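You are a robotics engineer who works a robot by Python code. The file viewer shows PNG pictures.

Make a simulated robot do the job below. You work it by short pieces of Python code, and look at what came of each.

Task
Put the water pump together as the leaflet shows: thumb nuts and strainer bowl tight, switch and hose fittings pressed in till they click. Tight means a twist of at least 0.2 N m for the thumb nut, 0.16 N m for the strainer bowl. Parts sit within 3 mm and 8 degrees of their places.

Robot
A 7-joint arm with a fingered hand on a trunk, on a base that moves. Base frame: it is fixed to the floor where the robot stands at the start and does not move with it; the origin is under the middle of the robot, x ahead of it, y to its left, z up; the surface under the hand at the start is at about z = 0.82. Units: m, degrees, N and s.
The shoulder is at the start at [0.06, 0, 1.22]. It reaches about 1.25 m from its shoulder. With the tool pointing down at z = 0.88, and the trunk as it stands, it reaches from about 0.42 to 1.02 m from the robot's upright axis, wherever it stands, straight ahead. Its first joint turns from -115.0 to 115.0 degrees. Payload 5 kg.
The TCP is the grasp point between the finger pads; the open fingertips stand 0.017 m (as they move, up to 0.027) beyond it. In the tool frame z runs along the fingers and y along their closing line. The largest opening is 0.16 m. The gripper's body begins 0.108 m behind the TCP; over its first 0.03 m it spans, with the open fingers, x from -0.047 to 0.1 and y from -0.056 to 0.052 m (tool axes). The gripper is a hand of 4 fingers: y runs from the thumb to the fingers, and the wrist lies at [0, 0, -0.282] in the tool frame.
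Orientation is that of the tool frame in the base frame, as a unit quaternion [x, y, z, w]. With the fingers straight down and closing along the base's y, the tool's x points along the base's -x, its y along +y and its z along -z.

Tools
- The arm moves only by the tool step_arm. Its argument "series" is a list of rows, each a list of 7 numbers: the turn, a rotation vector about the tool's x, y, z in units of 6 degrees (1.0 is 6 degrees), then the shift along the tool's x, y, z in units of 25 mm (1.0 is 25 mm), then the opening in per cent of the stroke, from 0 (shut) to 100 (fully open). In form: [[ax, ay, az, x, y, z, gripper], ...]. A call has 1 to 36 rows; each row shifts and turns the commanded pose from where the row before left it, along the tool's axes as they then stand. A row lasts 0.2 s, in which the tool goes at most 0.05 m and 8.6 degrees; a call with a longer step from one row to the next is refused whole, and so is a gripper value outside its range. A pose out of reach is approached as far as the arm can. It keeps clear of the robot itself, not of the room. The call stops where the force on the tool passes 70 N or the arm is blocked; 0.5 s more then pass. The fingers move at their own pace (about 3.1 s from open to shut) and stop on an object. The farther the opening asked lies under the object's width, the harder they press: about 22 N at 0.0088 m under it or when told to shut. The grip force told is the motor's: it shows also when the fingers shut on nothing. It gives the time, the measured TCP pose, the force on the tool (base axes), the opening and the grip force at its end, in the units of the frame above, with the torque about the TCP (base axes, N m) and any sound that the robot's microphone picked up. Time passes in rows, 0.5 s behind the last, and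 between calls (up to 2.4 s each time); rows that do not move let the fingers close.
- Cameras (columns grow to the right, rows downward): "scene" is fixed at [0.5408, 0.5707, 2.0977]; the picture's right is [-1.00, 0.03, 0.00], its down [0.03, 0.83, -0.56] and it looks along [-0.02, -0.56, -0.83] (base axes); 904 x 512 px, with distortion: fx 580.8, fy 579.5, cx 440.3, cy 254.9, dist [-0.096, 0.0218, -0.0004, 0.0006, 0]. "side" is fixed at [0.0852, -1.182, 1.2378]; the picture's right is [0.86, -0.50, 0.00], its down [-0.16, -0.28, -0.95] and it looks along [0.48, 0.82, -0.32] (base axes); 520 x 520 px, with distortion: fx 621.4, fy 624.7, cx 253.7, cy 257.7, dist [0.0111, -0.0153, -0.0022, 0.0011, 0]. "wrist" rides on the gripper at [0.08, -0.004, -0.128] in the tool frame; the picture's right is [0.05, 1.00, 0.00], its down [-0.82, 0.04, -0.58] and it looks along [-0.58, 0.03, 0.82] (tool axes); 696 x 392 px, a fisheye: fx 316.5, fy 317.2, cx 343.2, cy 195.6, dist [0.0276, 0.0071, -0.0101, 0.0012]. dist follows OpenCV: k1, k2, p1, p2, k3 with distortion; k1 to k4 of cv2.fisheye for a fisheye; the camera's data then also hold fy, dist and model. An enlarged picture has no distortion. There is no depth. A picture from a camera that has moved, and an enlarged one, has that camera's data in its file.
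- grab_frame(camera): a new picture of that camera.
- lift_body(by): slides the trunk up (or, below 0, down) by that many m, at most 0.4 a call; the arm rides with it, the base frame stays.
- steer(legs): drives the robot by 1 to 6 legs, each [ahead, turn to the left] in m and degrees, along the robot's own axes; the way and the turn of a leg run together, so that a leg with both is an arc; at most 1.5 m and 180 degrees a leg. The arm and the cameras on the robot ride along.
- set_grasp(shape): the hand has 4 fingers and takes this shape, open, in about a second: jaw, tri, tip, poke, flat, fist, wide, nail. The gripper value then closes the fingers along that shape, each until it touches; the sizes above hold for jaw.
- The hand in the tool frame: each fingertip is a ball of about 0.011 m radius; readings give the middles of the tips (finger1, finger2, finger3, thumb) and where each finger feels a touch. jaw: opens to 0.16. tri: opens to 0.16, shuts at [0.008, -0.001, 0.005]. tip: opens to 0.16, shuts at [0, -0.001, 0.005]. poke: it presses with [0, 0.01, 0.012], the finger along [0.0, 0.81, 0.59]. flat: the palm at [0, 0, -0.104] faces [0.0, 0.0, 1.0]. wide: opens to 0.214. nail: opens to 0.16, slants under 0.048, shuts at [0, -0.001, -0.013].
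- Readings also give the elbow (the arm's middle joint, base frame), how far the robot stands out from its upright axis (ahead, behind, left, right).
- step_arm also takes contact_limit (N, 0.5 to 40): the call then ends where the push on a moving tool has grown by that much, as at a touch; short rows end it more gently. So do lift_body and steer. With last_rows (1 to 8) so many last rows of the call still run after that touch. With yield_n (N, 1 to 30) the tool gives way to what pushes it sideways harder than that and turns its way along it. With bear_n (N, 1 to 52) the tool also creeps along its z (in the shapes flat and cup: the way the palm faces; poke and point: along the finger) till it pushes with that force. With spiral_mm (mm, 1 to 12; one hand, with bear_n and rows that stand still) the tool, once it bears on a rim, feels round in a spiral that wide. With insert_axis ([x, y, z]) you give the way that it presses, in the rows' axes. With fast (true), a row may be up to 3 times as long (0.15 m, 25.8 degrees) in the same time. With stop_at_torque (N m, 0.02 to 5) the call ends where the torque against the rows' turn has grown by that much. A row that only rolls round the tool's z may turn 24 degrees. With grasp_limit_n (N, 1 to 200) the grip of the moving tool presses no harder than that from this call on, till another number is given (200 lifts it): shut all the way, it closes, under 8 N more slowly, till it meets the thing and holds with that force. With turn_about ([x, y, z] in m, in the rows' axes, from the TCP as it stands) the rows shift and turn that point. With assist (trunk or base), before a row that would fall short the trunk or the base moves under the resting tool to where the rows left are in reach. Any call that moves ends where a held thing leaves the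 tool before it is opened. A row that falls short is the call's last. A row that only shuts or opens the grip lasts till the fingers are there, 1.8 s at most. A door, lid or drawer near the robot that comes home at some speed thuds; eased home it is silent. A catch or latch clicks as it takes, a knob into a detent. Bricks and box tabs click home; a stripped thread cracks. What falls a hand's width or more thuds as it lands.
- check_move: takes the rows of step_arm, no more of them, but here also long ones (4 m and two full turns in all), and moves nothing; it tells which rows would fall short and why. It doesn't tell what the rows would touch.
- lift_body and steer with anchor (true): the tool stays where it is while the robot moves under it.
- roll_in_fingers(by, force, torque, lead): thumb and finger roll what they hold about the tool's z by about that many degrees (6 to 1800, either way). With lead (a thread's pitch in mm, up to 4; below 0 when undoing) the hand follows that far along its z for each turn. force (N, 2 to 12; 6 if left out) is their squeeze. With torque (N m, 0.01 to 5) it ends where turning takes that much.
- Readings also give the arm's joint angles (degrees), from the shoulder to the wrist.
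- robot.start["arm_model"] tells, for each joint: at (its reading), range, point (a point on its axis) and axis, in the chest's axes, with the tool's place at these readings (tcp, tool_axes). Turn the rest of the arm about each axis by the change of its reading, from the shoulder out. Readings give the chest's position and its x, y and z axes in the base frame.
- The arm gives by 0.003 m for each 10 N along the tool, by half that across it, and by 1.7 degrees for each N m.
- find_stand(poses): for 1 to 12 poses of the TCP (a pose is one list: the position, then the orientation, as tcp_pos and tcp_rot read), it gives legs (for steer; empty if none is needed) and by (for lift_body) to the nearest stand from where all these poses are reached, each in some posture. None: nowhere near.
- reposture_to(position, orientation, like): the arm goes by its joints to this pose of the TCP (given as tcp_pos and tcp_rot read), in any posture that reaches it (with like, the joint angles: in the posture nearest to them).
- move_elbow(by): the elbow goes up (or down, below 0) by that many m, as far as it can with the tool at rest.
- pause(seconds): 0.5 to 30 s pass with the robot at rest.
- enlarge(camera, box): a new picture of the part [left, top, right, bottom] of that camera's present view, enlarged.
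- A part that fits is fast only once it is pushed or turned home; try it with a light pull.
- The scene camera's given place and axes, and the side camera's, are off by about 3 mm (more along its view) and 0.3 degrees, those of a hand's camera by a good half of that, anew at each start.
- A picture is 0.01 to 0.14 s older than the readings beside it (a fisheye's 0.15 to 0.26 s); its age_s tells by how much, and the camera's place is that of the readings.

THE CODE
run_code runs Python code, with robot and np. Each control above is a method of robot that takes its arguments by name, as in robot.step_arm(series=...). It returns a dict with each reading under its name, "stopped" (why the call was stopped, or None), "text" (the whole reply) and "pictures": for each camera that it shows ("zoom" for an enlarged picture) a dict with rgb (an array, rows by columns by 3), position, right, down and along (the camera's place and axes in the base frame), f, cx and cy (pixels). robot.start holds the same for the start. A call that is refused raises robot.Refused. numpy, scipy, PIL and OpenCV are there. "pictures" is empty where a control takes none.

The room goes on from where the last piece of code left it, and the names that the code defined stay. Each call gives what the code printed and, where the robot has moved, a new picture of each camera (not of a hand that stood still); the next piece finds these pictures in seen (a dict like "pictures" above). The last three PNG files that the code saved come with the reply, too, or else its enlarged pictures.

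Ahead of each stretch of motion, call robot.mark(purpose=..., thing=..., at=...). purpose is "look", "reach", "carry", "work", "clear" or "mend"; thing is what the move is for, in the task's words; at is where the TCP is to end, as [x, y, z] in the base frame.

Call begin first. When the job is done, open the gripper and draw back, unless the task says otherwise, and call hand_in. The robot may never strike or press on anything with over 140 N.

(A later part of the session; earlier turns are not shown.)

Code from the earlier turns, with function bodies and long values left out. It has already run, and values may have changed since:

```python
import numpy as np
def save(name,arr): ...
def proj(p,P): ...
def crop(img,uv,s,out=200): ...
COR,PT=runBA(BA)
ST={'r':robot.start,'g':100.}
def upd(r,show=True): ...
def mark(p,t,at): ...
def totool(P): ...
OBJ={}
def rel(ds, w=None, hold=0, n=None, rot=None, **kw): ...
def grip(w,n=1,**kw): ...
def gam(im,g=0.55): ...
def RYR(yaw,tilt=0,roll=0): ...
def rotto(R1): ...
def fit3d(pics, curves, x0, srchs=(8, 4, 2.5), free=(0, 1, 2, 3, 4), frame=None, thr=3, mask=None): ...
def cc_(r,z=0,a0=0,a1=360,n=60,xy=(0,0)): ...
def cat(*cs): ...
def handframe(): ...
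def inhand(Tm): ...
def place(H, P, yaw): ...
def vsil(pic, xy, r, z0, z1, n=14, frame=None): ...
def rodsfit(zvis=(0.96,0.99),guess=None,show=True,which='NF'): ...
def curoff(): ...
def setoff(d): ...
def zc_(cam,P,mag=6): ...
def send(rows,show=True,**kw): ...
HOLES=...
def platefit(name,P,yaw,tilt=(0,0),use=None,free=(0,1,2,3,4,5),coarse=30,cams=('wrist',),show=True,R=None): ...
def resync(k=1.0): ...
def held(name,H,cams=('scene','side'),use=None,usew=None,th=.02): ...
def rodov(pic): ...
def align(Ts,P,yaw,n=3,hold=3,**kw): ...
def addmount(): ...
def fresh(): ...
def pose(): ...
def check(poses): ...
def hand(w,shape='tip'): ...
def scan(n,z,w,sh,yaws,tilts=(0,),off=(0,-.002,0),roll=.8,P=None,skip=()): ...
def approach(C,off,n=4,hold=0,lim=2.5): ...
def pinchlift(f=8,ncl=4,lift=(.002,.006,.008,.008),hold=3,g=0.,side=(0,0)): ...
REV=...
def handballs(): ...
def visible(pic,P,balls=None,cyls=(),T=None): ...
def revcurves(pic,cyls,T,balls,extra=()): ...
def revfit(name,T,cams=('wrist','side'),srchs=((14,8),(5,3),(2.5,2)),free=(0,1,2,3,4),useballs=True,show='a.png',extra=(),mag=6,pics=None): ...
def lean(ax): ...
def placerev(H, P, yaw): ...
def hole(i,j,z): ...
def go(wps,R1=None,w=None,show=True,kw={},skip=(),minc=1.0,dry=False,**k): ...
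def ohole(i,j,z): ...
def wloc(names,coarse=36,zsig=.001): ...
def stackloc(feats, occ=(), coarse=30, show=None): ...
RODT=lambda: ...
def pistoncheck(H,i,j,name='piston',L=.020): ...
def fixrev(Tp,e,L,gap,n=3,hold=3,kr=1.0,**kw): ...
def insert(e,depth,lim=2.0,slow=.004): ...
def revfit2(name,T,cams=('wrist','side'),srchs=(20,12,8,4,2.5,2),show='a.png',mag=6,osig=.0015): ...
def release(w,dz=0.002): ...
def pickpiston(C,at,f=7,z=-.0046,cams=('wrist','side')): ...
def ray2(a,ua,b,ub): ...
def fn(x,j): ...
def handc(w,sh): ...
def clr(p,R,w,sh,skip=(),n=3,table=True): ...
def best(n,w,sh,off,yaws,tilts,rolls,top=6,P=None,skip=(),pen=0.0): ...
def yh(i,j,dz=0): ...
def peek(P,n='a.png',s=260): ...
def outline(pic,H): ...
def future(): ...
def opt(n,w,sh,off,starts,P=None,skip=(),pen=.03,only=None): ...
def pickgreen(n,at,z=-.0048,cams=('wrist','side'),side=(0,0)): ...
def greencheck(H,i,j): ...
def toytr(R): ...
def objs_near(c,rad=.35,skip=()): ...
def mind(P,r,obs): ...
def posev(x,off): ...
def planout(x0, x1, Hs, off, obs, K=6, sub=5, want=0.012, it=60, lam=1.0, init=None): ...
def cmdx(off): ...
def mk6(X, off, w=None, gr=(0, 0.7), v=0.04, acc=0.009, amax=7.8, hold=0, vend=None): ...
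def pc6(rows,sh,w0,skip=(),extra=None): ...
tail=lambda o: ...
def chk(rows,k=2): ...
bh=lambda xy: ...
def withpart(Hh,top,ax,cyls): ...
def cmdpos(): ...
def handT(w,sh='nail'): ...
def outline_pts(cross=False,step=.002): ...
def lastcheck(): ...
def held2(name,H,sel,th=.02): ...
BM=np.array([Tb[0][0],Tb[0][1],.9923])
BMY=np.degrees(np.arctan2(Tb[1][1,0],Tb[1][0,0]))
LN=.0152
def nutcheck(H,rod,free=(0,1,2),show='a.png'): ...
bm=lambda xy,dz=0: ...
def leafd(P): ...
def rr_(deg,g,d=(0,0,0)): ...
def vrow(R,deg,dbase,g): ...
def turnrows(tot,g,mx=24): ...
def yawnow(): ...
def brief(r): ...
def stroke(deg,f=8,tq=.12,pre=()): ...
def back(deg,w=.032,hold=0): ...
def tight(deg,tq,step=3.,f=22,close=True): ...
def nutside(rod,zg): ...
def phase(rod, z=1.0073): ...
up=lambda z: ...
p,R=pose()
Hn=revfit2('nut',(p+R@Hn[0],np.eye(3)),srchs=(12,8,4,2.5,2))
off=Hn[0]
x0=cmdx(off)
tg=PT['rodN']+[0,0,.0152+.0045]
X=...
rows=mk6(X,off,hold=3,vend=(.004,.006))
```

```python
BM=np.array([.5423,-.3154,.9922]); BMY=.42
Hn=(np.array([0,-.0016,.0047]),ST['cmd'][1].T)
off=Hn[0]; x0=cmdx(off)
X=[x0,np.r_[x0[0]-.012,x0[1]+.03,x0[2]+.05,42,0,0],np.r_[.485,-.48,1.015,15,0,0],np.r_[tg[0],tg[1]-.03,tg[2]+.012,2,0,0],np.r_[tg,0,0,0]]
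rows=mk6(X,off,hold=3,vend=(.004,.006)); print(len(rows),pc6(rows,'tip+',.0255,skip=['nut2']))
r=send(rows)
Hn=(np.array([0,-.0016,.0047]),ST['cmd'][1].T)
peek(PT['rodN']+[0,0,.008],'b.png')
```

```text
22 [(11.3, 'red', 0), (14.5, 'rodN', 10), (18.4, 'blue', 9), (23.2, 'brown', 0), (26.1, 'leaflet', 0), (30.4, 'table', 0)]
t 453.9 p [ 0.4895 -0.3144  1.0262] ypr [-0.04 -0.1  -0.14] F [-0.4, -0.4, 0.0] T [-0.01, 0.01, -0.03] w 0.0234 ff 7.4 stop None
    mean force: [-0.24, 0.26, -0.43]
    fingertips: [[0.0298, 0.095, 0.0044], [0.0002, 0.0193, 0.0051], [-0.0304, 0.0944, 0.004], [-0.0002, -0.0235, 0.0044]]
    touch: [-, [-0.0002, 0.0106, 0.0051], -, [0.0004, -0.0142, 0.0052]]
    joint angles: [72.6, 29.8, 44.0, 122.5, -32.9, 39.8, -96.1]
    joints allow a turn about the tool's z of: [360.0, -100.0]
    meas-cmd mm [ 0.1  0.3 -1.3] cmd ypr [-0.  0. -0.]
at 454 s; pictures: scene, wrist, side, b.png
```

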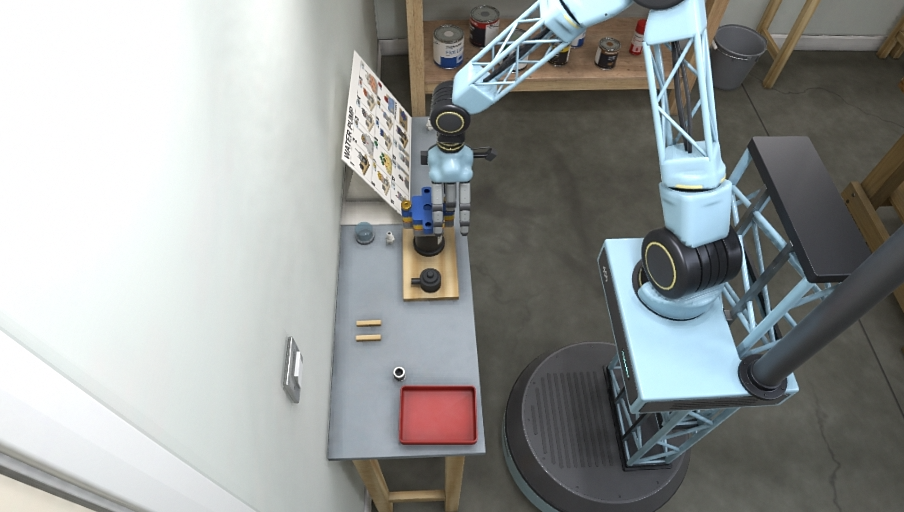

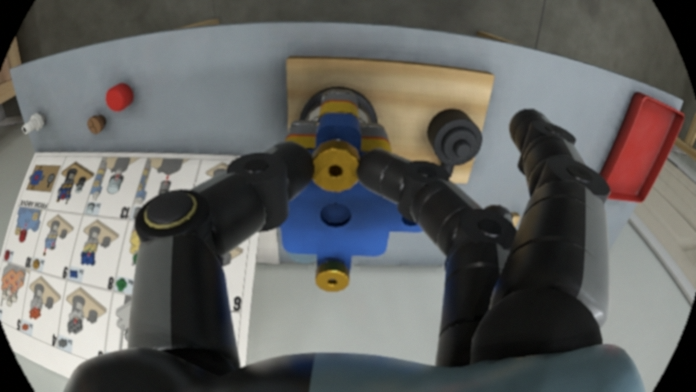

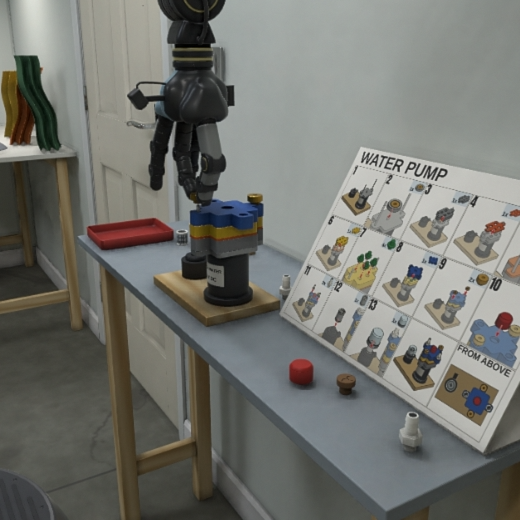

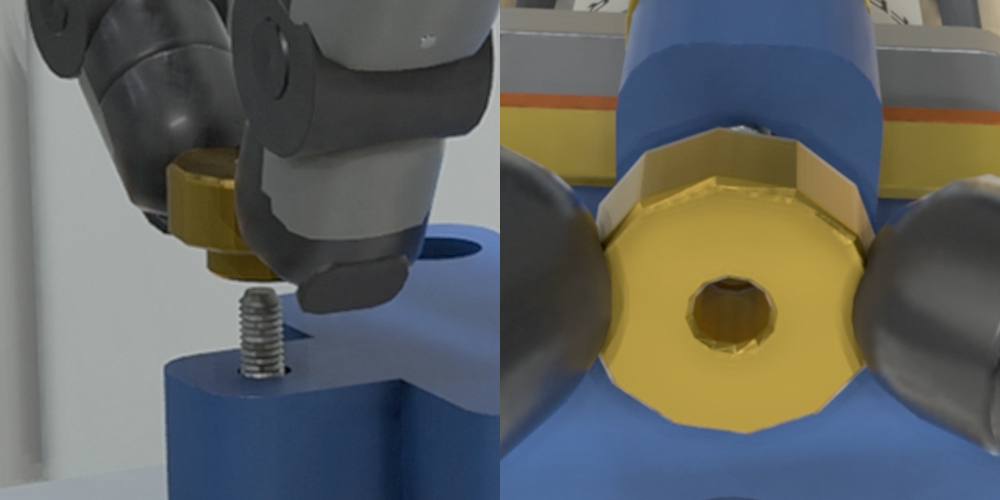

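```python
p,R=pose()
Tn=(p+R@Hn[0],R@Hn[1])
ft=[(bm((0,0)),.01037),(np.r_[PT['rodF'][:2],1.0073],.004),(bm((0,.052)),.00737)]
stackloc(ft,[(Tn,REV['nut'])],show='b.png')
p,R=pose(); Tn=(p+R@Hn[0],R@Hn[1])
Tw=revfit('nut',Tn,cams=('wrist',),srchs=((12,8),(4,3),(2.5,2)),free=(0,1),show=None)
Tp=revfit('nut',Tn,srchs=((12,8),(4,3),(2.5,2)),free=(0,1,2),show='a.png')
e=Tp[0]-[0,0,LN]-PT['rodN']; print('bore bottom - rod tip',np.round(e*1000,2),e@[.86,-.5,0]*1000)
# rod in side view
pic=zc_('side',PT['rodN']); 
T_,y,q,ims=fit3d([pic],[vsil(pic,(0,0),.003,-.009,-.002,n=10,frame=(PT['rodN'],np.eye(3)))],np.r_[PT['rodN'],0,0,0],srchs=(4,2.5,2),free=(0,),thr=1.2); print('rod side',y[:3],q)
save('c.png',gam(crop(ims[0],proj(pic,PT['rodN'])[0],160,640),.7))
```

```text
stackloc [-1.04  0.42  0.29] q 0.88 n 2 true-cmd [ 1.1 -0.1 -1.6]
nut top [ 0.4909 -0.3168  1.0212] lean xy deg [-0.1   0.14] q 0.54 views 1 in tool [-0.3 -2.   4.7]
nut top [ 0.4906 -0.3168  1.0218] lean xy deg [-0.1   0.14] q 0.62 views 2 in tool [-0.1 -2.   4.1]
bore bottom - rod tip [ 1.16 -0.44  3.48] 1.2153807855552154
rod side [ 0.4896 -0.3163  1.0032] 0.9
at 454 s; pictures: b.png, a.png, c.png
```

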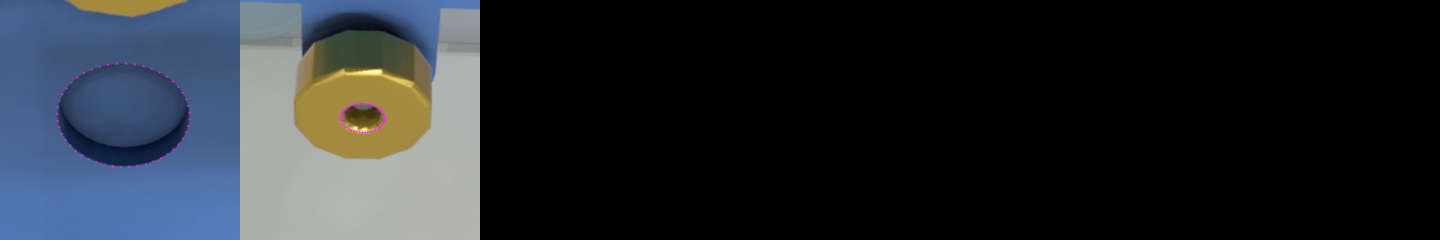

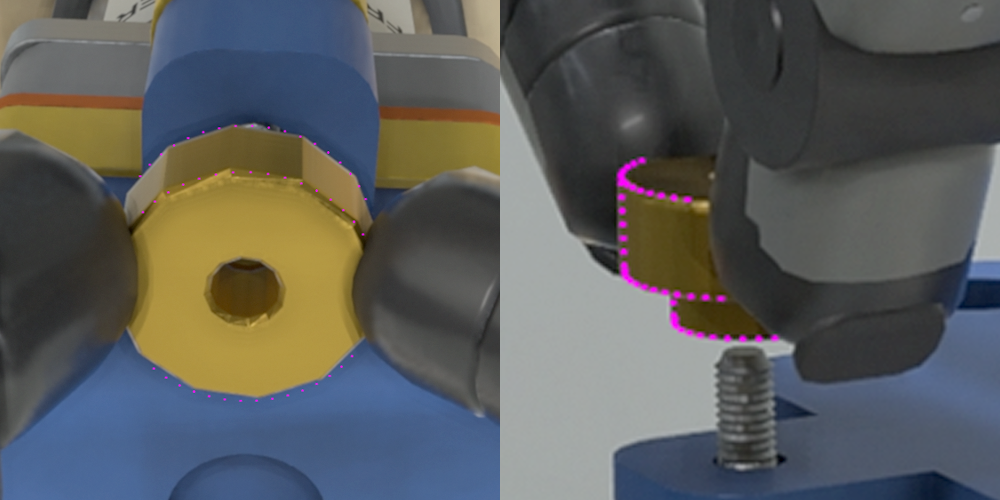

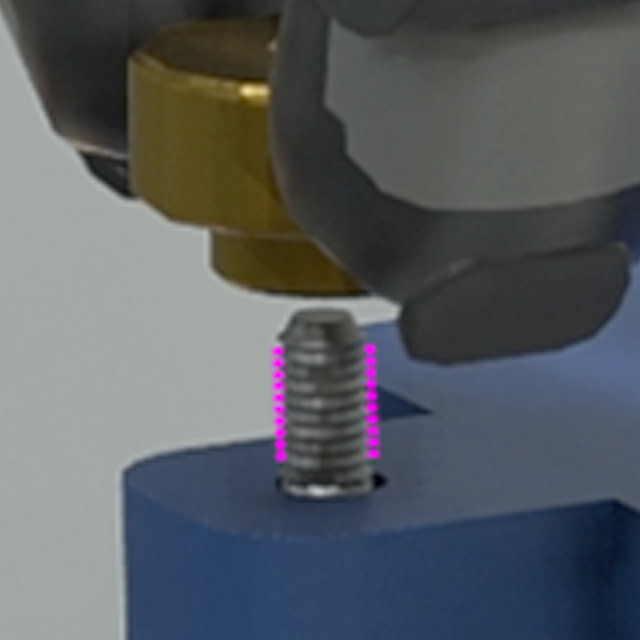

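```python
r=rel([((-.0009,.0003,-.0015),2),((0,0,-.0105),7)],hold=2,contact_limit=2)
p,R=pose()
peek(PT['rodN']+[0,0,.003],'b.png')
```

```text
t 456.6 p [ 0.4893 -0.3147  1.0152] ypr [-0.17 -0.12 -0.19] F [-0.6, 1.3, 0.7] T [0.03, 0.01, 0.02] w 0.0228 ff 7.8 stop stopped in row 11: the force on the tool changed by as much as was asked; the commanded pose now lies on the row's line, as far along as the tool got
    mean force: [-0.7, 1.46, 1.4]
    fingertips: [[0.0298, 0.095, 0.0044], [0.0002, 0.0193, 0.0051], [-0.0304, 0.0944, 0.004], [-0.0002, -0.0235, 0.0044]]
    touch: [-, [0.0003, 0.0111, 0.0056], -, [0.0002, -0.0126, 0.0047]]
    joint angles: [71.8, 30.6, 42.9, 122.8, -34.0, 38.7, -95.4]
    joints allow a turn about the tool's z of: [360.0, -100.0]
    stopped in row 11: the force on the tool changed by as much as was asked; the commanded pose now lies on the row's line, as far along as the tool got
    meas-cmd mm [ 0.7 -0.3  0. ] cmd ypr [-0.  0. -0.]
at 457 s; pictures: scene, wrist, side, b.png
```

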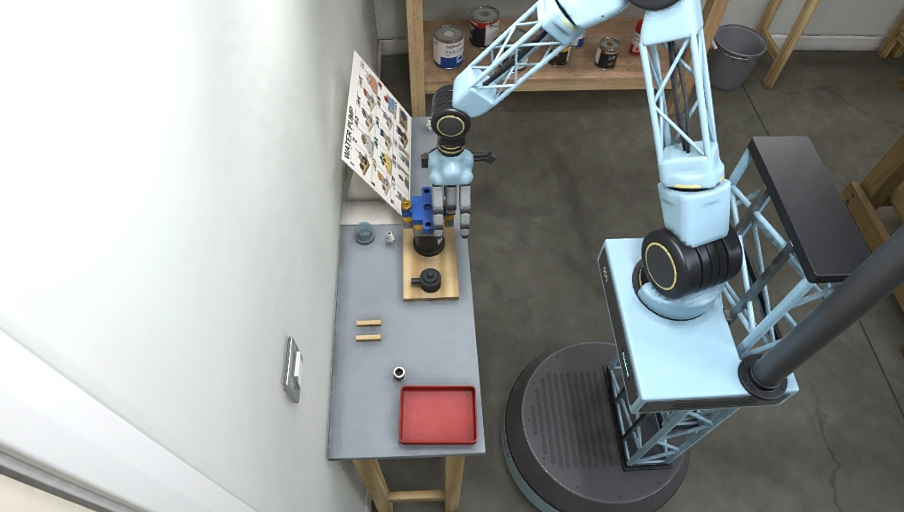

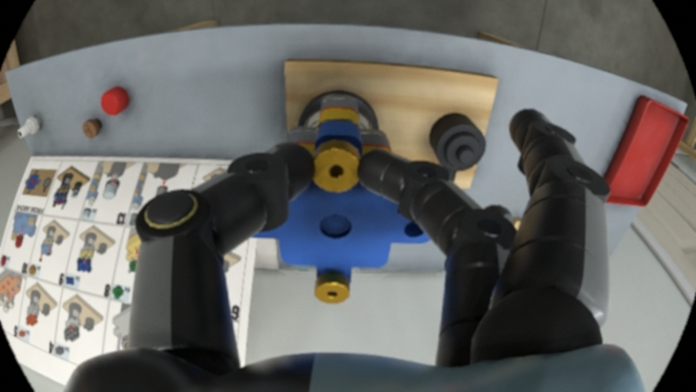

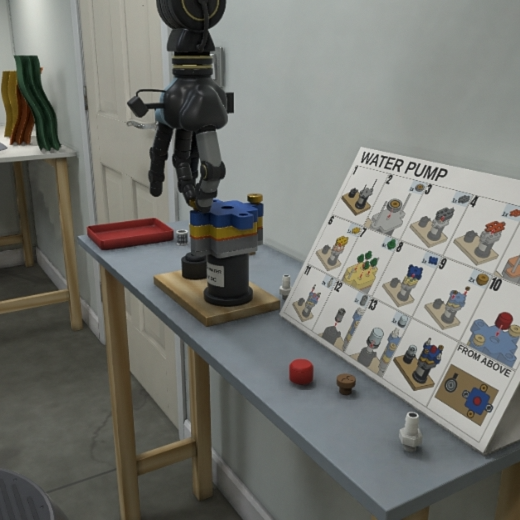

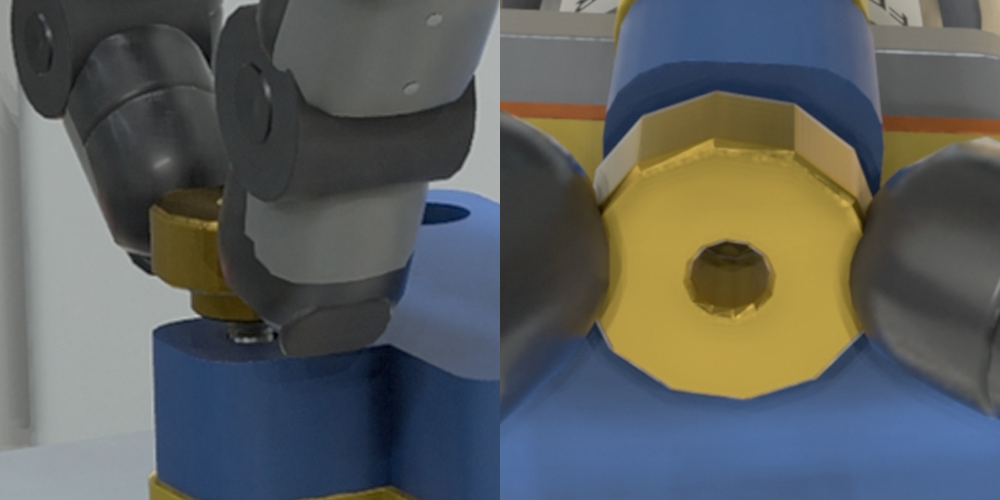

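```python
ST['cmd']=(cmdpos(),ST['cmd'][1])
z0=nutside('rodN',1.011); ph0=phase('rodN',z0)
mark('work','thumb nut',pose()[0]-[0,0,.004])
r=robot.roll_in_fingers(by=45,force=6,lead=1.0); print(r['text']); upd(r,False)
```

```text
nut top [ 0.4893 -0.3163  1.0117] lean xy deg [0. 0.] q 0.69 views 1 in tool [-0.  -1.6  3.4]
corner phase 8.9 amp mm 0.15
clock: 463.1
tcp_pos: [0.4898, -0.3144, 1.016]
tcp_rot: [0.383, 0.924, -0.003, 0.003]
force: [-0.1, -1.0, 0.3]
mean force: [0.1, -0.16, 0.11]
ft_torque: [-0.01, 0.0, 0.0]
grip_width: 0.0323
finger_force: 0.1
shape: tip
fingertips: [[0.0294, 0.1252, -0.015], [0.0003, 0.0258, 0.0063], [-0.0304, 0.1239, -0.0135], [0.0002, -0.0292, 0.0036]]
joint angles: [58.7, 26.3, 26.7, 122.9, -20.9, 34.7, -61.9]
elbow: [0.2109, -0.2089, 1.6504]
trunk travel left (down, up): [-0.576, 0.414]
robot x, y, heading: [-0.0013, -0.0014, -0.2]
stands out: [0.617, 0.31, 0.35, 0.383]
chest position: [0.0005, 0.0001, 1.2217]
chest axes: [[1.0, 0.0, -0.0001], [0.0, 1.0, 0.0001], [0.0001, -0.0001, 1.0]]
fingers rolled: 45.0
strokes: 1
at 463 s; pictures: scene, wrist, side, b.png
```

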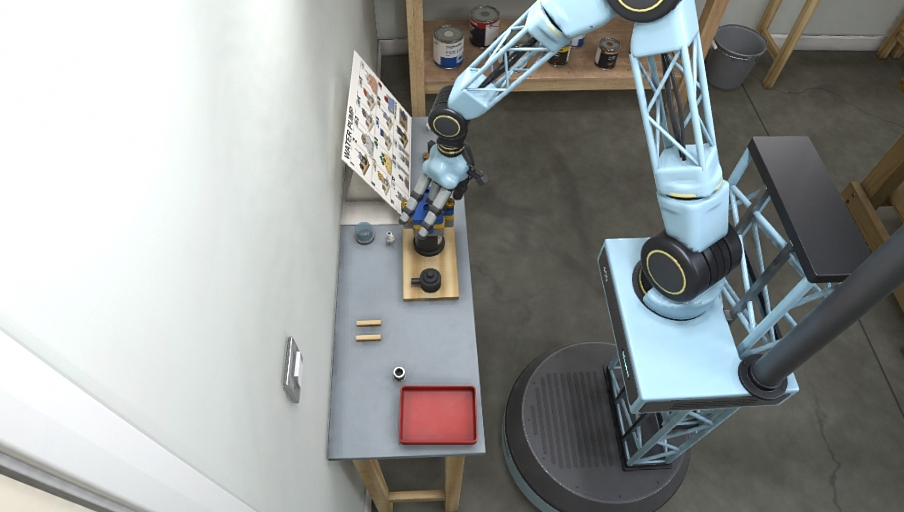

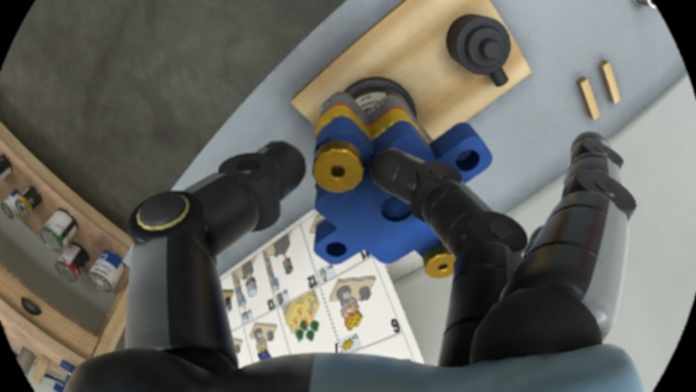

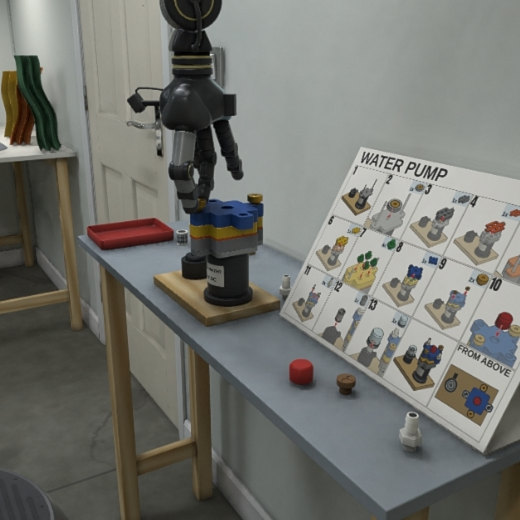

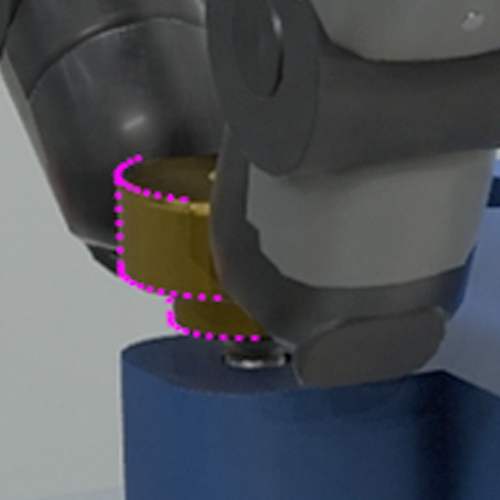

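```python
ST['g']=.0323/.0016
Rn_=RYR(-45); ST['cmd']=(ST['cmd'][0],Rn_); ST['cmd']=(cmdpos(),Rn_); print(ST['cmd'][0], toytr(pose()[1]))
Tn=(np.r_[PT['rodN'][:2],1.0115],np.eye(3))
ft=[(bm(xy),r_) for xy,r_ in HOLES['blue'][2:]]+[(np.r_[PT['rodF'][:2],1.0073],.004)]
stackloc(ft,[(Tn,REV['nut'])],show=None)
Tp=revfit('nut',Tn,srchs=((12,8),(4,3),(2.5,2)),free=(0,1,2)); print('rod axis in tool',np.round(totool(np.r_[PT['rodN'][:2],Tp[0][2]])*1000,1),'TCP',pose()[0])
print(phase('rodN',1.0115))
for y in list(range(100,-361,-20)):
    P=np.r_[PT['rodN'][:2],1.0128]
    print(y,clr(P,RYR(y),.0235,'tip+',skip=['rodN','blue'],n=2),clr(P,RYR(y),.034,'tip',skip=['rodN','blue'],n=2))
print(robot.check_move(series=turnrows(290,ST['g']))['text'])
```

```text
[ 0.4892 -0.3143  1.0158] [-45.1119  -0.1877  -0.4676]
stackloc [-1.65  0.68  1.49] q 0.94 n 4 true-cmd [ 0.7 -1.2  0. ]
nut top [ 0.4895 -0.3164  1.0114] lean xy deg [0. 0.] q 0.63 views 2 in tool [-0.3 -0.9  4.5]
rod axis in tool [-0.2 -0.8  4.5] TCP [ 0.4899 -0.3156  1.0159]
corner phase 24.8 amp mm 0.15
24.76745012055662
100 [(23.7, 'yellow'), (41.3, 'orange')] [(23.7, 'yellow'), (41.3, 'orange')]
80 [(23.7, 'yellow'), (41.3, 'orange')] [(23.7, 'yellow'), (41.3, 'orange')]
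60 [(23.7, 'yellow'), (41.3, 'orange')] [(23.7, 'yellow'), (41.3, 'orange')]
40 [(23.7, 'yellow'), (41.3, 'orange')] [(23.7, 'yellow'), (41.3, 'orange')]
20 [(24.1, 'yellow'), (41.6, 'orange')] [(23.9, 'yellow'), (41.4, 'orange')]
0 [(24.6, 'yellow'), (42.0, 'orange')] [(26.2, 'yellow'), (43.1, 'orange')]
-20 [(24.4, 'yellow'), (41.7, 'orange')] [(24.1, 'yellow'), (41.5, 'orange')]
-40 [(23.7, 'yellow'), (32.0, 'nutF')] [(23.7, 'yellow'), (41.3, 'orange')]
-60 [(-2.4, 'nutF'), (8.2, 'rodF')] [(20.9, 'nutF'), (23.7, 'yellow')]
-80 [(-9.3, 'nutF'), (1.3, 'rodF')] [(10.5, 'nutF'), (19.6, 'rodF')]
-100 [(-9.9, 'nutF'), (0.2, 'rodF')] [(10.3, 'nutF'), (19.3, 'rodF')]
-120 [(-1.2, 'nutF'), (9.3, 'rodF')] [(21.9, 'nutF'), (23.7, 'yellow')]
-140 [(23.7, 'yellow'), (33.2, 'nutF')] [(23.7, 'yellow'), (41.3, 'orange')]
-160 [(24.3, 'yellow'), (41.7, 'orange')] [(24.0, 'yellow'), (41.5, 'orange')]
-180 [(24.9, 'yellow'), (42.0, 'orange')] [(26.4, 'yellow'), (43.0, 'orange')]
-200 [(24.2, 'yellow'), (41.6, 'orange')] [(23.9, 'yellow'), (41.4, 'orange')]
-220 [(23.7, 'yellow'), (41.3, 'orange')] [(23.7, 'yellow'), (41.3, 'orange')]
-240 [(23.7, 'yellow'), (41.3, 'orange')] [(23.7, 'yellow'), (41.3, 'orange')]
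-260 [(23.7, 'yellow'), (41.3, 'orange')] [(23.7, 'yellow'), (41.3, 'orange')]
-280 [(23.7, 'yellow'), (41.3, 'orange')] [(23.7, 'yellow'), (41.3, 'orange')]
-300 [(23.7, 'yellow'), (41.3, 'orange')] [(23.7, 'yellow'), (41.3, 'orange')]
-320 [(23.7, 'yellow'), (41.3, 'orange')] [(23.7, 'yellow'), (41.3, 'orange')]
-340 [(24.1, 'yellow'), (41.6, 'orange')] [(23.9, 'yellow'), (41.4, 'orange')]
-360 [(24.6, 'yellow'), (42.0, 'orange')] [(26.2, 'yellow'), (43.1, 'orange')]
every row is in reach
fingertips at the last pose, as now bent (base frame): [[0.409, -0.213, 1.03], [0.478, -0.291, 1.01], [0.464, -0.189, 1.029], [0.501, -0.341, 1.012]]
at 463 s; pictures: scene, wrist, side, a.png
```

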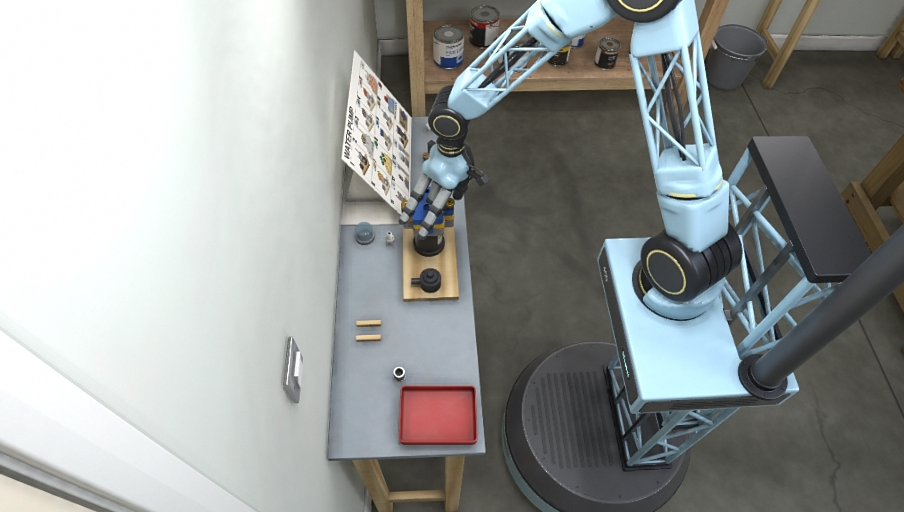

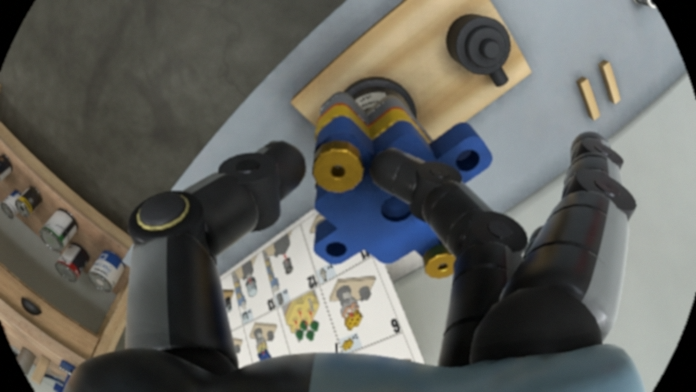

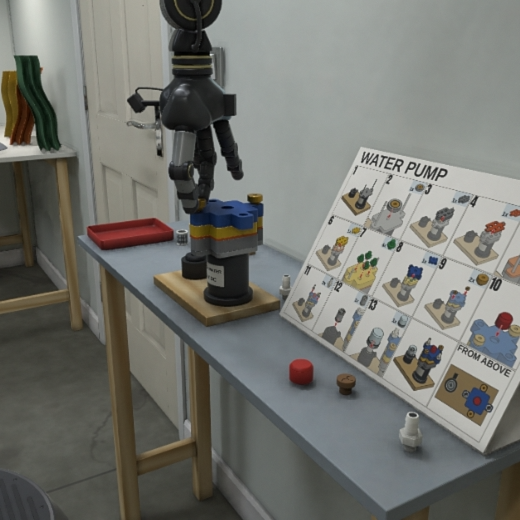

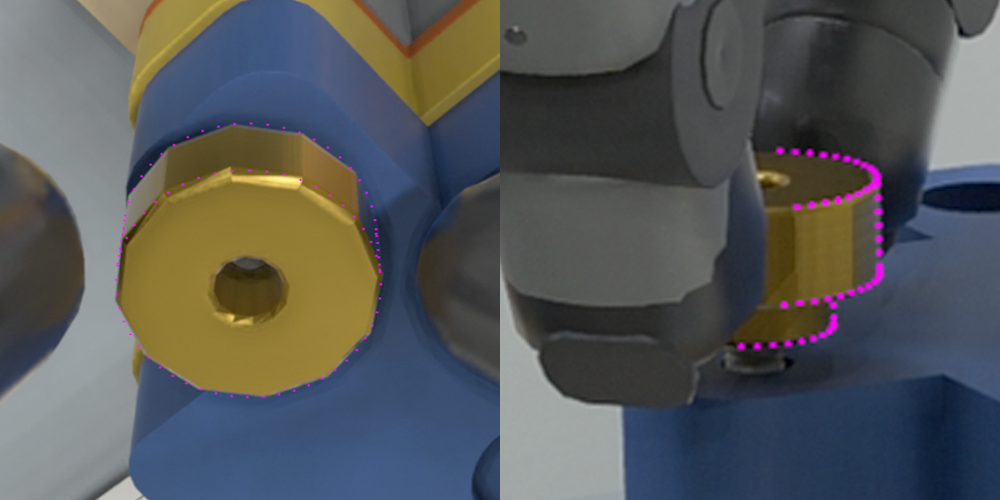

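```python
p,R=ST['cmd']; g=.034/.0016
d=np.array([-.0003,-.0006,-.0012])
row1,_=vrow(R,7,d,g)
r=send([row1]+turnrows(80,g),show=False); brief(r)
print(toytr(ST['cmd'][1]))
r=stroke(205,f=8,tq=.10)
print(r['fingertips'],r['joint angles'])
```

```text
t 464.7 yaw -132.1 p [0.4899, -0.3147, 1.0152] F [-0.5, -0.2, 0.3] T [-0.03, -0.02, 0.03] w 0.0338 ff 0.0 touch None stop None []
[-132.    0.    0.]
t 468.2 yaw 23.0 p [0.4903, -0.3142, 1.0149] F [2.6, 1.4, -0.9] T [0.04, -0.04, 0.01] w 0.023 ff 8.3 touch [None, [0.0004, 0.0122, 0.0067], None, [-0.001, -0.0123, 0.0036]] stop None []
[[0.0303, 0.0946, 0.0036], [-0.0006, 0.0203, 0.0059], [-0.0303, 0.1069, 0.0008], [-0.0002, -0.0245, 0.0038]] [-6.5, 35.2, -52.6, 122.8, 43.1, 42.3, 172.1]
at 468 s; pictures: scene, wrist, side
```

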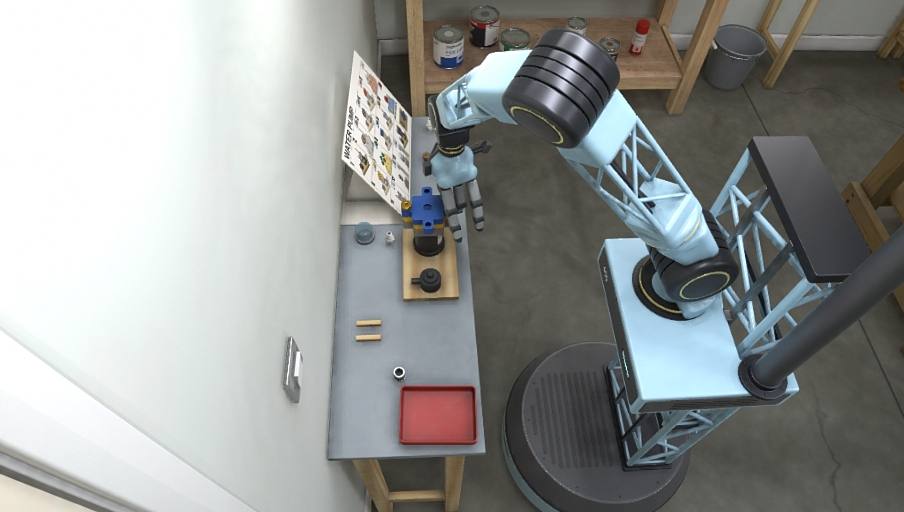

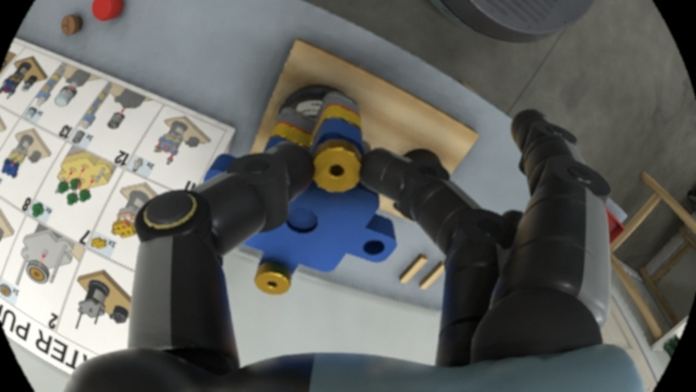

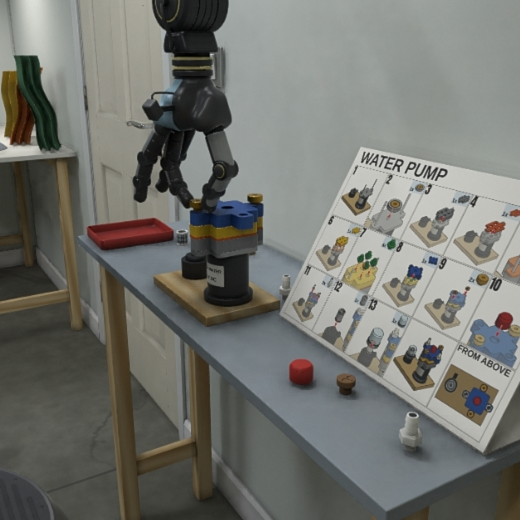

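```python
r=back(205,w=.034,hold=2); print(r['joint angles'])
Tn=(np.r_[PT['rodN'][:2],1.0108],np.eye(3))
ft=[(bm(xy),r_) for xy,r_ in HOLES['blue'][2:]]+[(np.r_[PT['rodF'][:2],1.0073],.004)]
def nl(z):
    Tn=(np.r_[PT['rodN'][:2],z],np.eye(3)); 
    try: stackloc(ft,[(Tn,REV['nut'])],show=None)
    except Exception as e: print('stackloc fail',e)
    Tp=revfit('nut',Tn,srchs=((12,8),(4,3),(2.5,2)),free=(0,1,2)); print('rod axis in tool',np.round(totool(np.r_[PT['rodN'][:2],Tp[0][2]])*1000,1),'TCP',pose()[0]); return Tp
Tp=nl(1.0108); phase('rodN',Tp[0][2]); print(nutside('rodN',1.0108))
```

```text
t 471.9 yaw -131.7 p [0.4883, -0.3145, 1.0161] F [0.8, 0.1, 0.4] T [0.0, 0.0, 0.0] w 0.034 ff 0.0 touch None stop None []
[30.7, 24.2, -6.6, 122.8, 4.6, 33.0, 1.2]
stackloc [1.04 2.55 0.5 ] q 0.58 n 4 true-cmd [-0.8 -3.3  0.4]
nut top [ 0.4896 -0.3165  1.0106] lean xy deg [0. 0.] q 0.65 views 2 in tool [ 2.4 -0.1  4.4]
rod axis in tool [ 2.4 -0.3  4.4] TCP [ 0.4881 -0.3183  1.015 ]
corner phase 13.9 amp mm 0.19
nut top [ 0.4895 -0.3163  1.0107] lean xy deg [0. 0.] q 0.8 views 1 in tool [ 2.4 -0.2  4.3]
1.0107187198791674
at 472 s; pictures: scene, wrist, side, a.png, b.png
```

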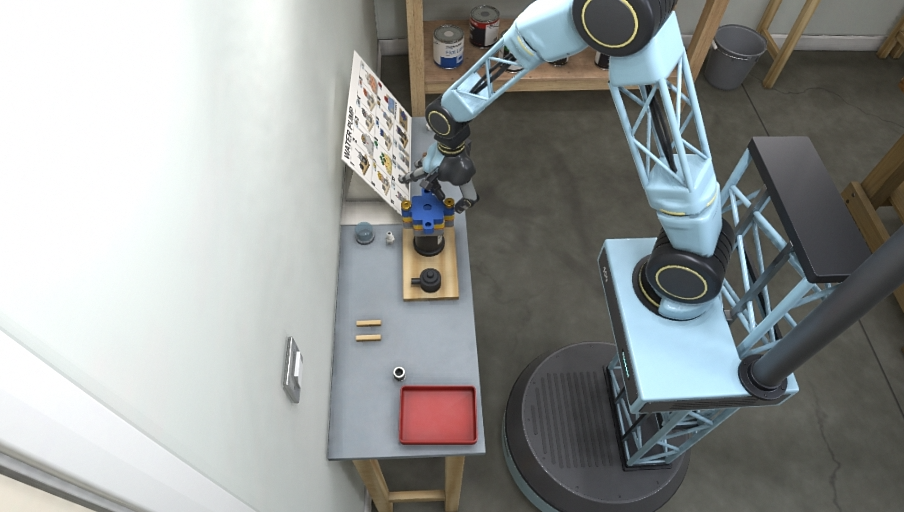

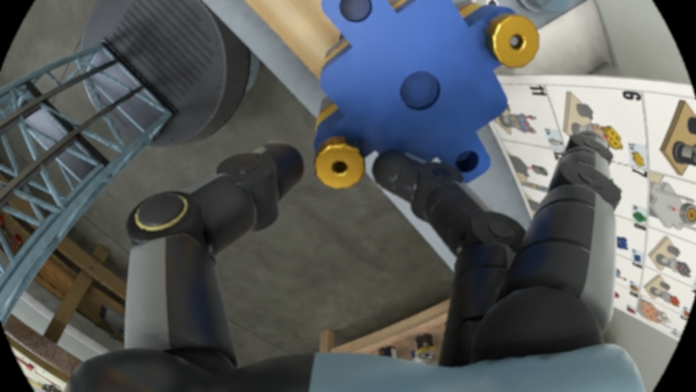

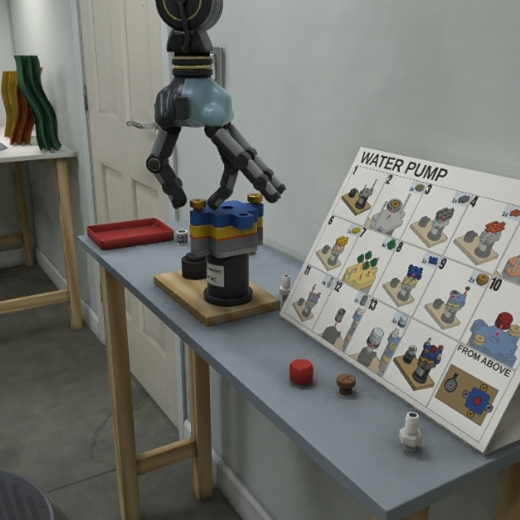

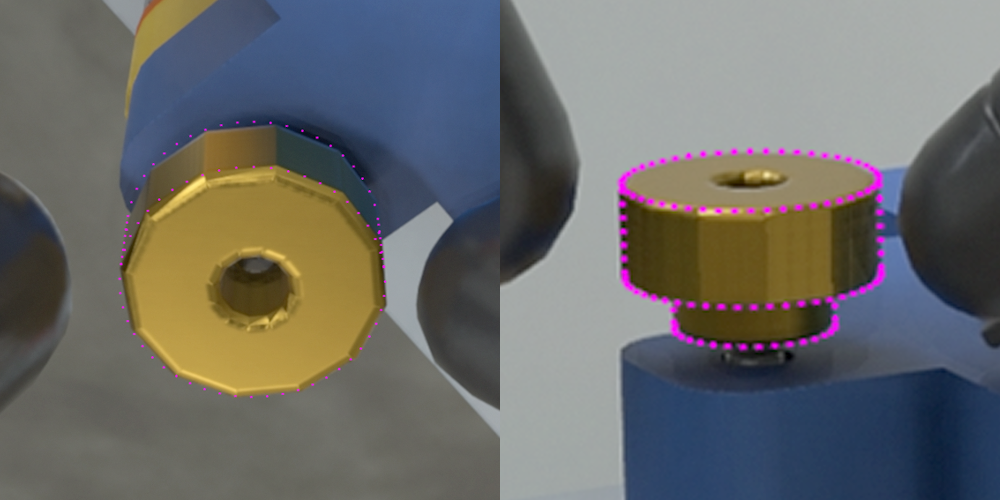

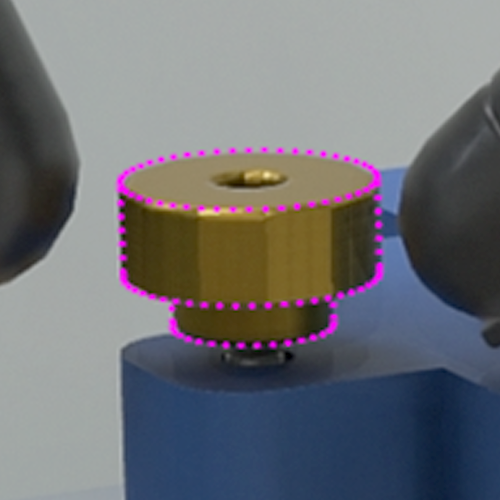

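```python
def back2(deg,d=(0,0,0),w=.034,hold=0):
    g=w/.0016; row1,_=vrow(ST['cmd'][1],-8,np.array(d,float),g)
    r=send([[0,0,0,0,0,0,g],row1]+turnrows(-(deg-8),g)+[[0,0,0,0,0,0,g]]*hold,show=False); brief(r); return r
row1,_=vrow(ST['cmd'][1],0,np.array([.0010,.0012,-.0006]),.034/.0016)
r=stroke(180,f=8,tq=.10,pre=[row1]); print(r['joint angles'])
if not r['stopped']:
    back2(180,(0,0,-.0005))
    r=stroke(180,f=8,tq=.10)
if not r['stopped']:
    back2(180,(0,0,-.0005))
    r=stroke(180,f=8,tq=.10)
if not r['stopped']:
    r=back2(180,(0,0,-.0004),hold=2)
    Tp=nl(1.0092); print(nutside('rodN',1.0092))
```

```text
t 472.5 yaw -131.8 p [0.49, -0.3139, 1.0132] F [-0.6, 0.6, 0.1] T [0.0, 0.03, -0.01] w 0.034 ff 0.2 touch None stop None []
t 475.8 yaw 47.8 p [0.4895, -0.3133, 1.0131] F [0.4, -3.5, -0.1] T [0.0, -0.03, 0.04] w 0.0225 ff 8.8 touch [None, [-0.001, 0.0114, 0.0055], None, [0.0014, -0.0146, 0.0037]] stop None []
[-5.3, 34.1, -50.7, 122.8, 40.7, 41.2, 149.5]
t 479.3 yaw -131.7 p [0.4902, -0.3137, 1.0122] F [-0.1, 0.0, 0.2] T [0.04, 0.04, 0.01] w 0.0346 ff 0.0 touch None stop None []
t 482.6 yaw 47.8 p [0.4893, -0.3151, 1.0127] F [-0.2, -4.6, -1.0] T [-0.01, -0.01, 0.04] w 0.0216 ff 7.5 touch [None, [-0.0015, 0.0123, 0.0061], None, [0.0013, -0.0129, 0.0042]] stop None []
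t 486.6 yaw -131.8 p [0.4899, -0.3137, 1.0144] F [-0.1, -0.2, 0.2] T [0.0, -0.01, -0.01] w 0.0343 ff 0.2 touch None stop None []
t 490.9 yaw 48.0 p [0.4896, -0.315, 1.0131] F [0.8, -1.0, 0.5] T [0.02, 0.02, 0.02] w 0.0205 ff 7.8 touch [None, [-0.0014, 0.0119, 0.0042], None, [0.0011, -0.0133, 0.0034]] stop None []
t 495.1 yaw -131.6 p [0.4899, -0.3135, 1.0129] F [-0.7, -0.1, -0.2] T [-0.02, 0.01, 0.0] w 0.0341 ff 0.1 touch None stop None []
stackloc [0.38 3.13 0.62] q 0.59 n 4 true-cmd [-1.  -2.6 -0. ]
nut top [ 0.4897 -0.3165  1.0091] lean xy deg [0. 0.] q 0.66 views 2 in tool [0.4 0.6 3.6]
rod axis in tool [0.4 0.3 3.6] TCP [ 0.489  -0.3164  1.0126]
nut top [ 0.4895 -0.3163  1.0092] lean xy deg [0. 0.] q 0.8 views 1 in tool [0.4 0.4 3.4]
1.0092124013080566
at 495 s; pictures: scene, wrist, side, a.png, b.png
```

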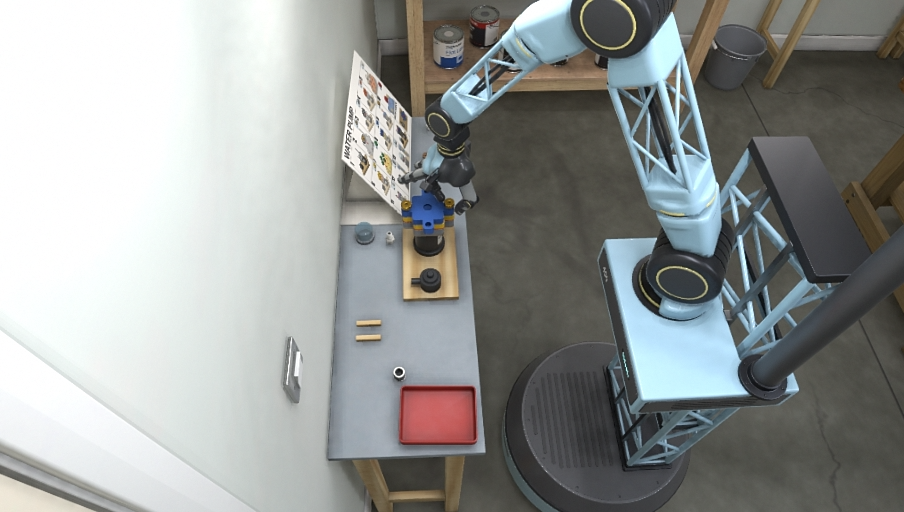

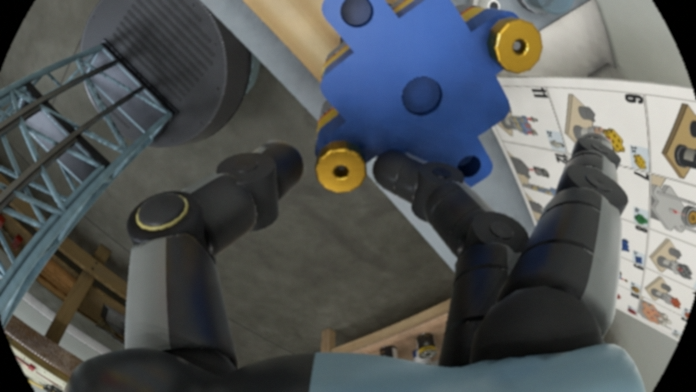

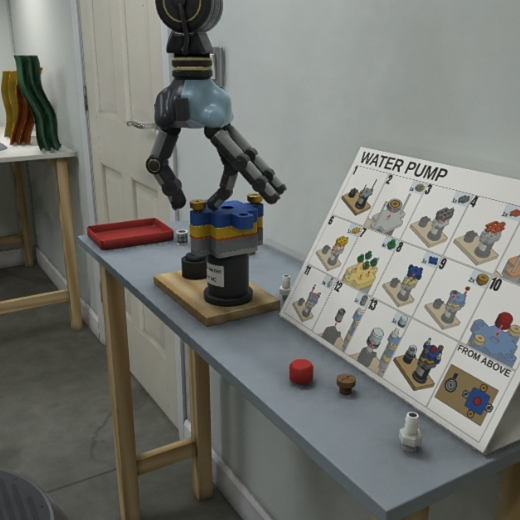

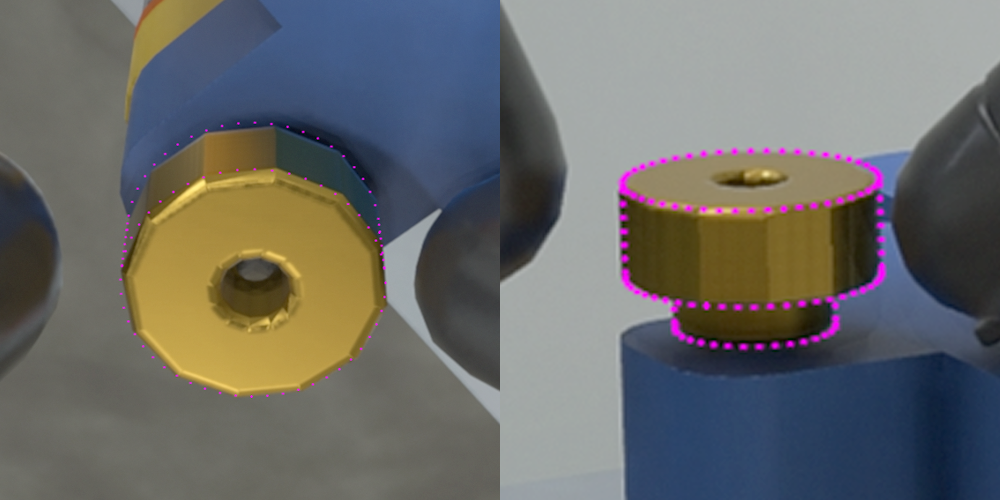

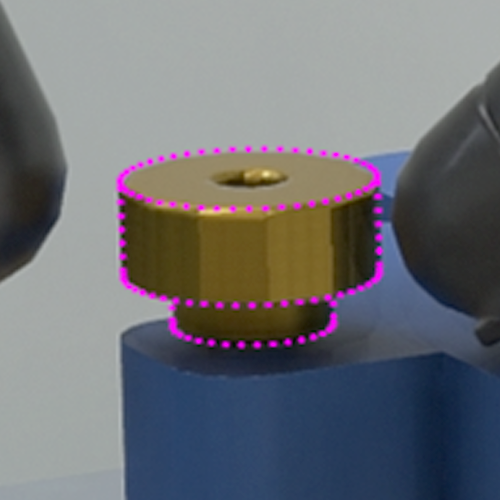

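```python
print('ref nutF',nutside('rodF',1.0073))
r=stroke(185,f=8,tq=.10)
if not r['stopped']:
    back2(185,(0,-.0005,0))
    r=stroke(185,f=8,tq=.10)
if not r['stopped']:
    back2(185,(0,0,0))
    r=stroke(185,f=8,tq=.10)
if not r['stopped']:
    r=back2(185,(0,0,-.0005),hold=2)
    Tp=nl(1.0077); print(nutside('rodN',1.0077)); ph0=phase('rodN',1.0077)
```

```text
nut top [ 0.5933 -0.3157  1.007 ] lean xy deg [0. 0.] q 0.69 views 1 in tool [69.8 77.5  5.5]
ref nutF 1.006995132830827
t 498.2 yaw 42.5 p [0.4904, -0.315, 1.0132] F [0.7, -3.5, -0.5] T [-0.06, -0.01, 0.01] w 0.0213 ff 8.2 touch [None, [-0.0012, 0.0121, 0.0068], None, [0.0008, -0.0133, 0.0036]] stop None []
t 502.2 yaw -131.7 p [0.49, -0.314, 1.013] F [-0.1, 0.5, 0.1] T [-0.02, 0.0, 0.02] w 0.0338 ff 0.1 touch None stop None []
t 505.6 yaw 42.6 p [0.4898, -0.3145, 1.012] F [-4.9, -6.9, -0.4] T [-0.05, 0.06, -0.01] w 0.0208 ff 7.8 touch [None, [-0.0006, 0.0114, 0.0058], None, [-0.0005, -0.0117, 0.0056]] stop None []
t 510.0 yaw -131.8 p [0.4891, -0.3151, 1.0107] F [0.0, -0.2, -0.8] T [-0.01, 0.02, 0.0] w 0.0335 ff 0.1 touch None stop None []
t 514.1 yaw 42.7 p [0.4894, -0.3149, 1.011] F [-0.6, -3.6, -0.1] T [-0.02, -0.04, 0.03] w 0.0211 ff 7.8 touch [None, [0.0001, 0.0115, 0.0058], None, [0.0002, -0.013, 0.0049]] stop None []
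t 517.9 yaw -131.9 p [0.4908, -0.314, 1.0125] F [0.3, -0.2, -0.3] T [-0.01, 0.0, -0.01] w 0.0345 ff 0.1 touch None stop None []
stackloc [0.76 2.42 1.49] q 0.73 n 4 true-cmd [-1.2 -1.9  0.6]
nut top [ 0.4897 -0.316   1.0074] lean xy deg [0. 0.] q 0.71 views 2 in tool [0.7 0.6 5.3]
rod axis in tool [0.4 0.7 5.3] TCP [ 0.4887 -0.3161  1.0127]
nut top [ 0.4895 -0.3163  1.0076] lean xy deg [0. 0.] q 0.83 views 1 in tool [0.4 0.7 5.1]
1.0076394945909661
corner phase 5.4 amp mm 0.17
at 518 s; pictures: scene, wrist, side, a.png, b.png
```

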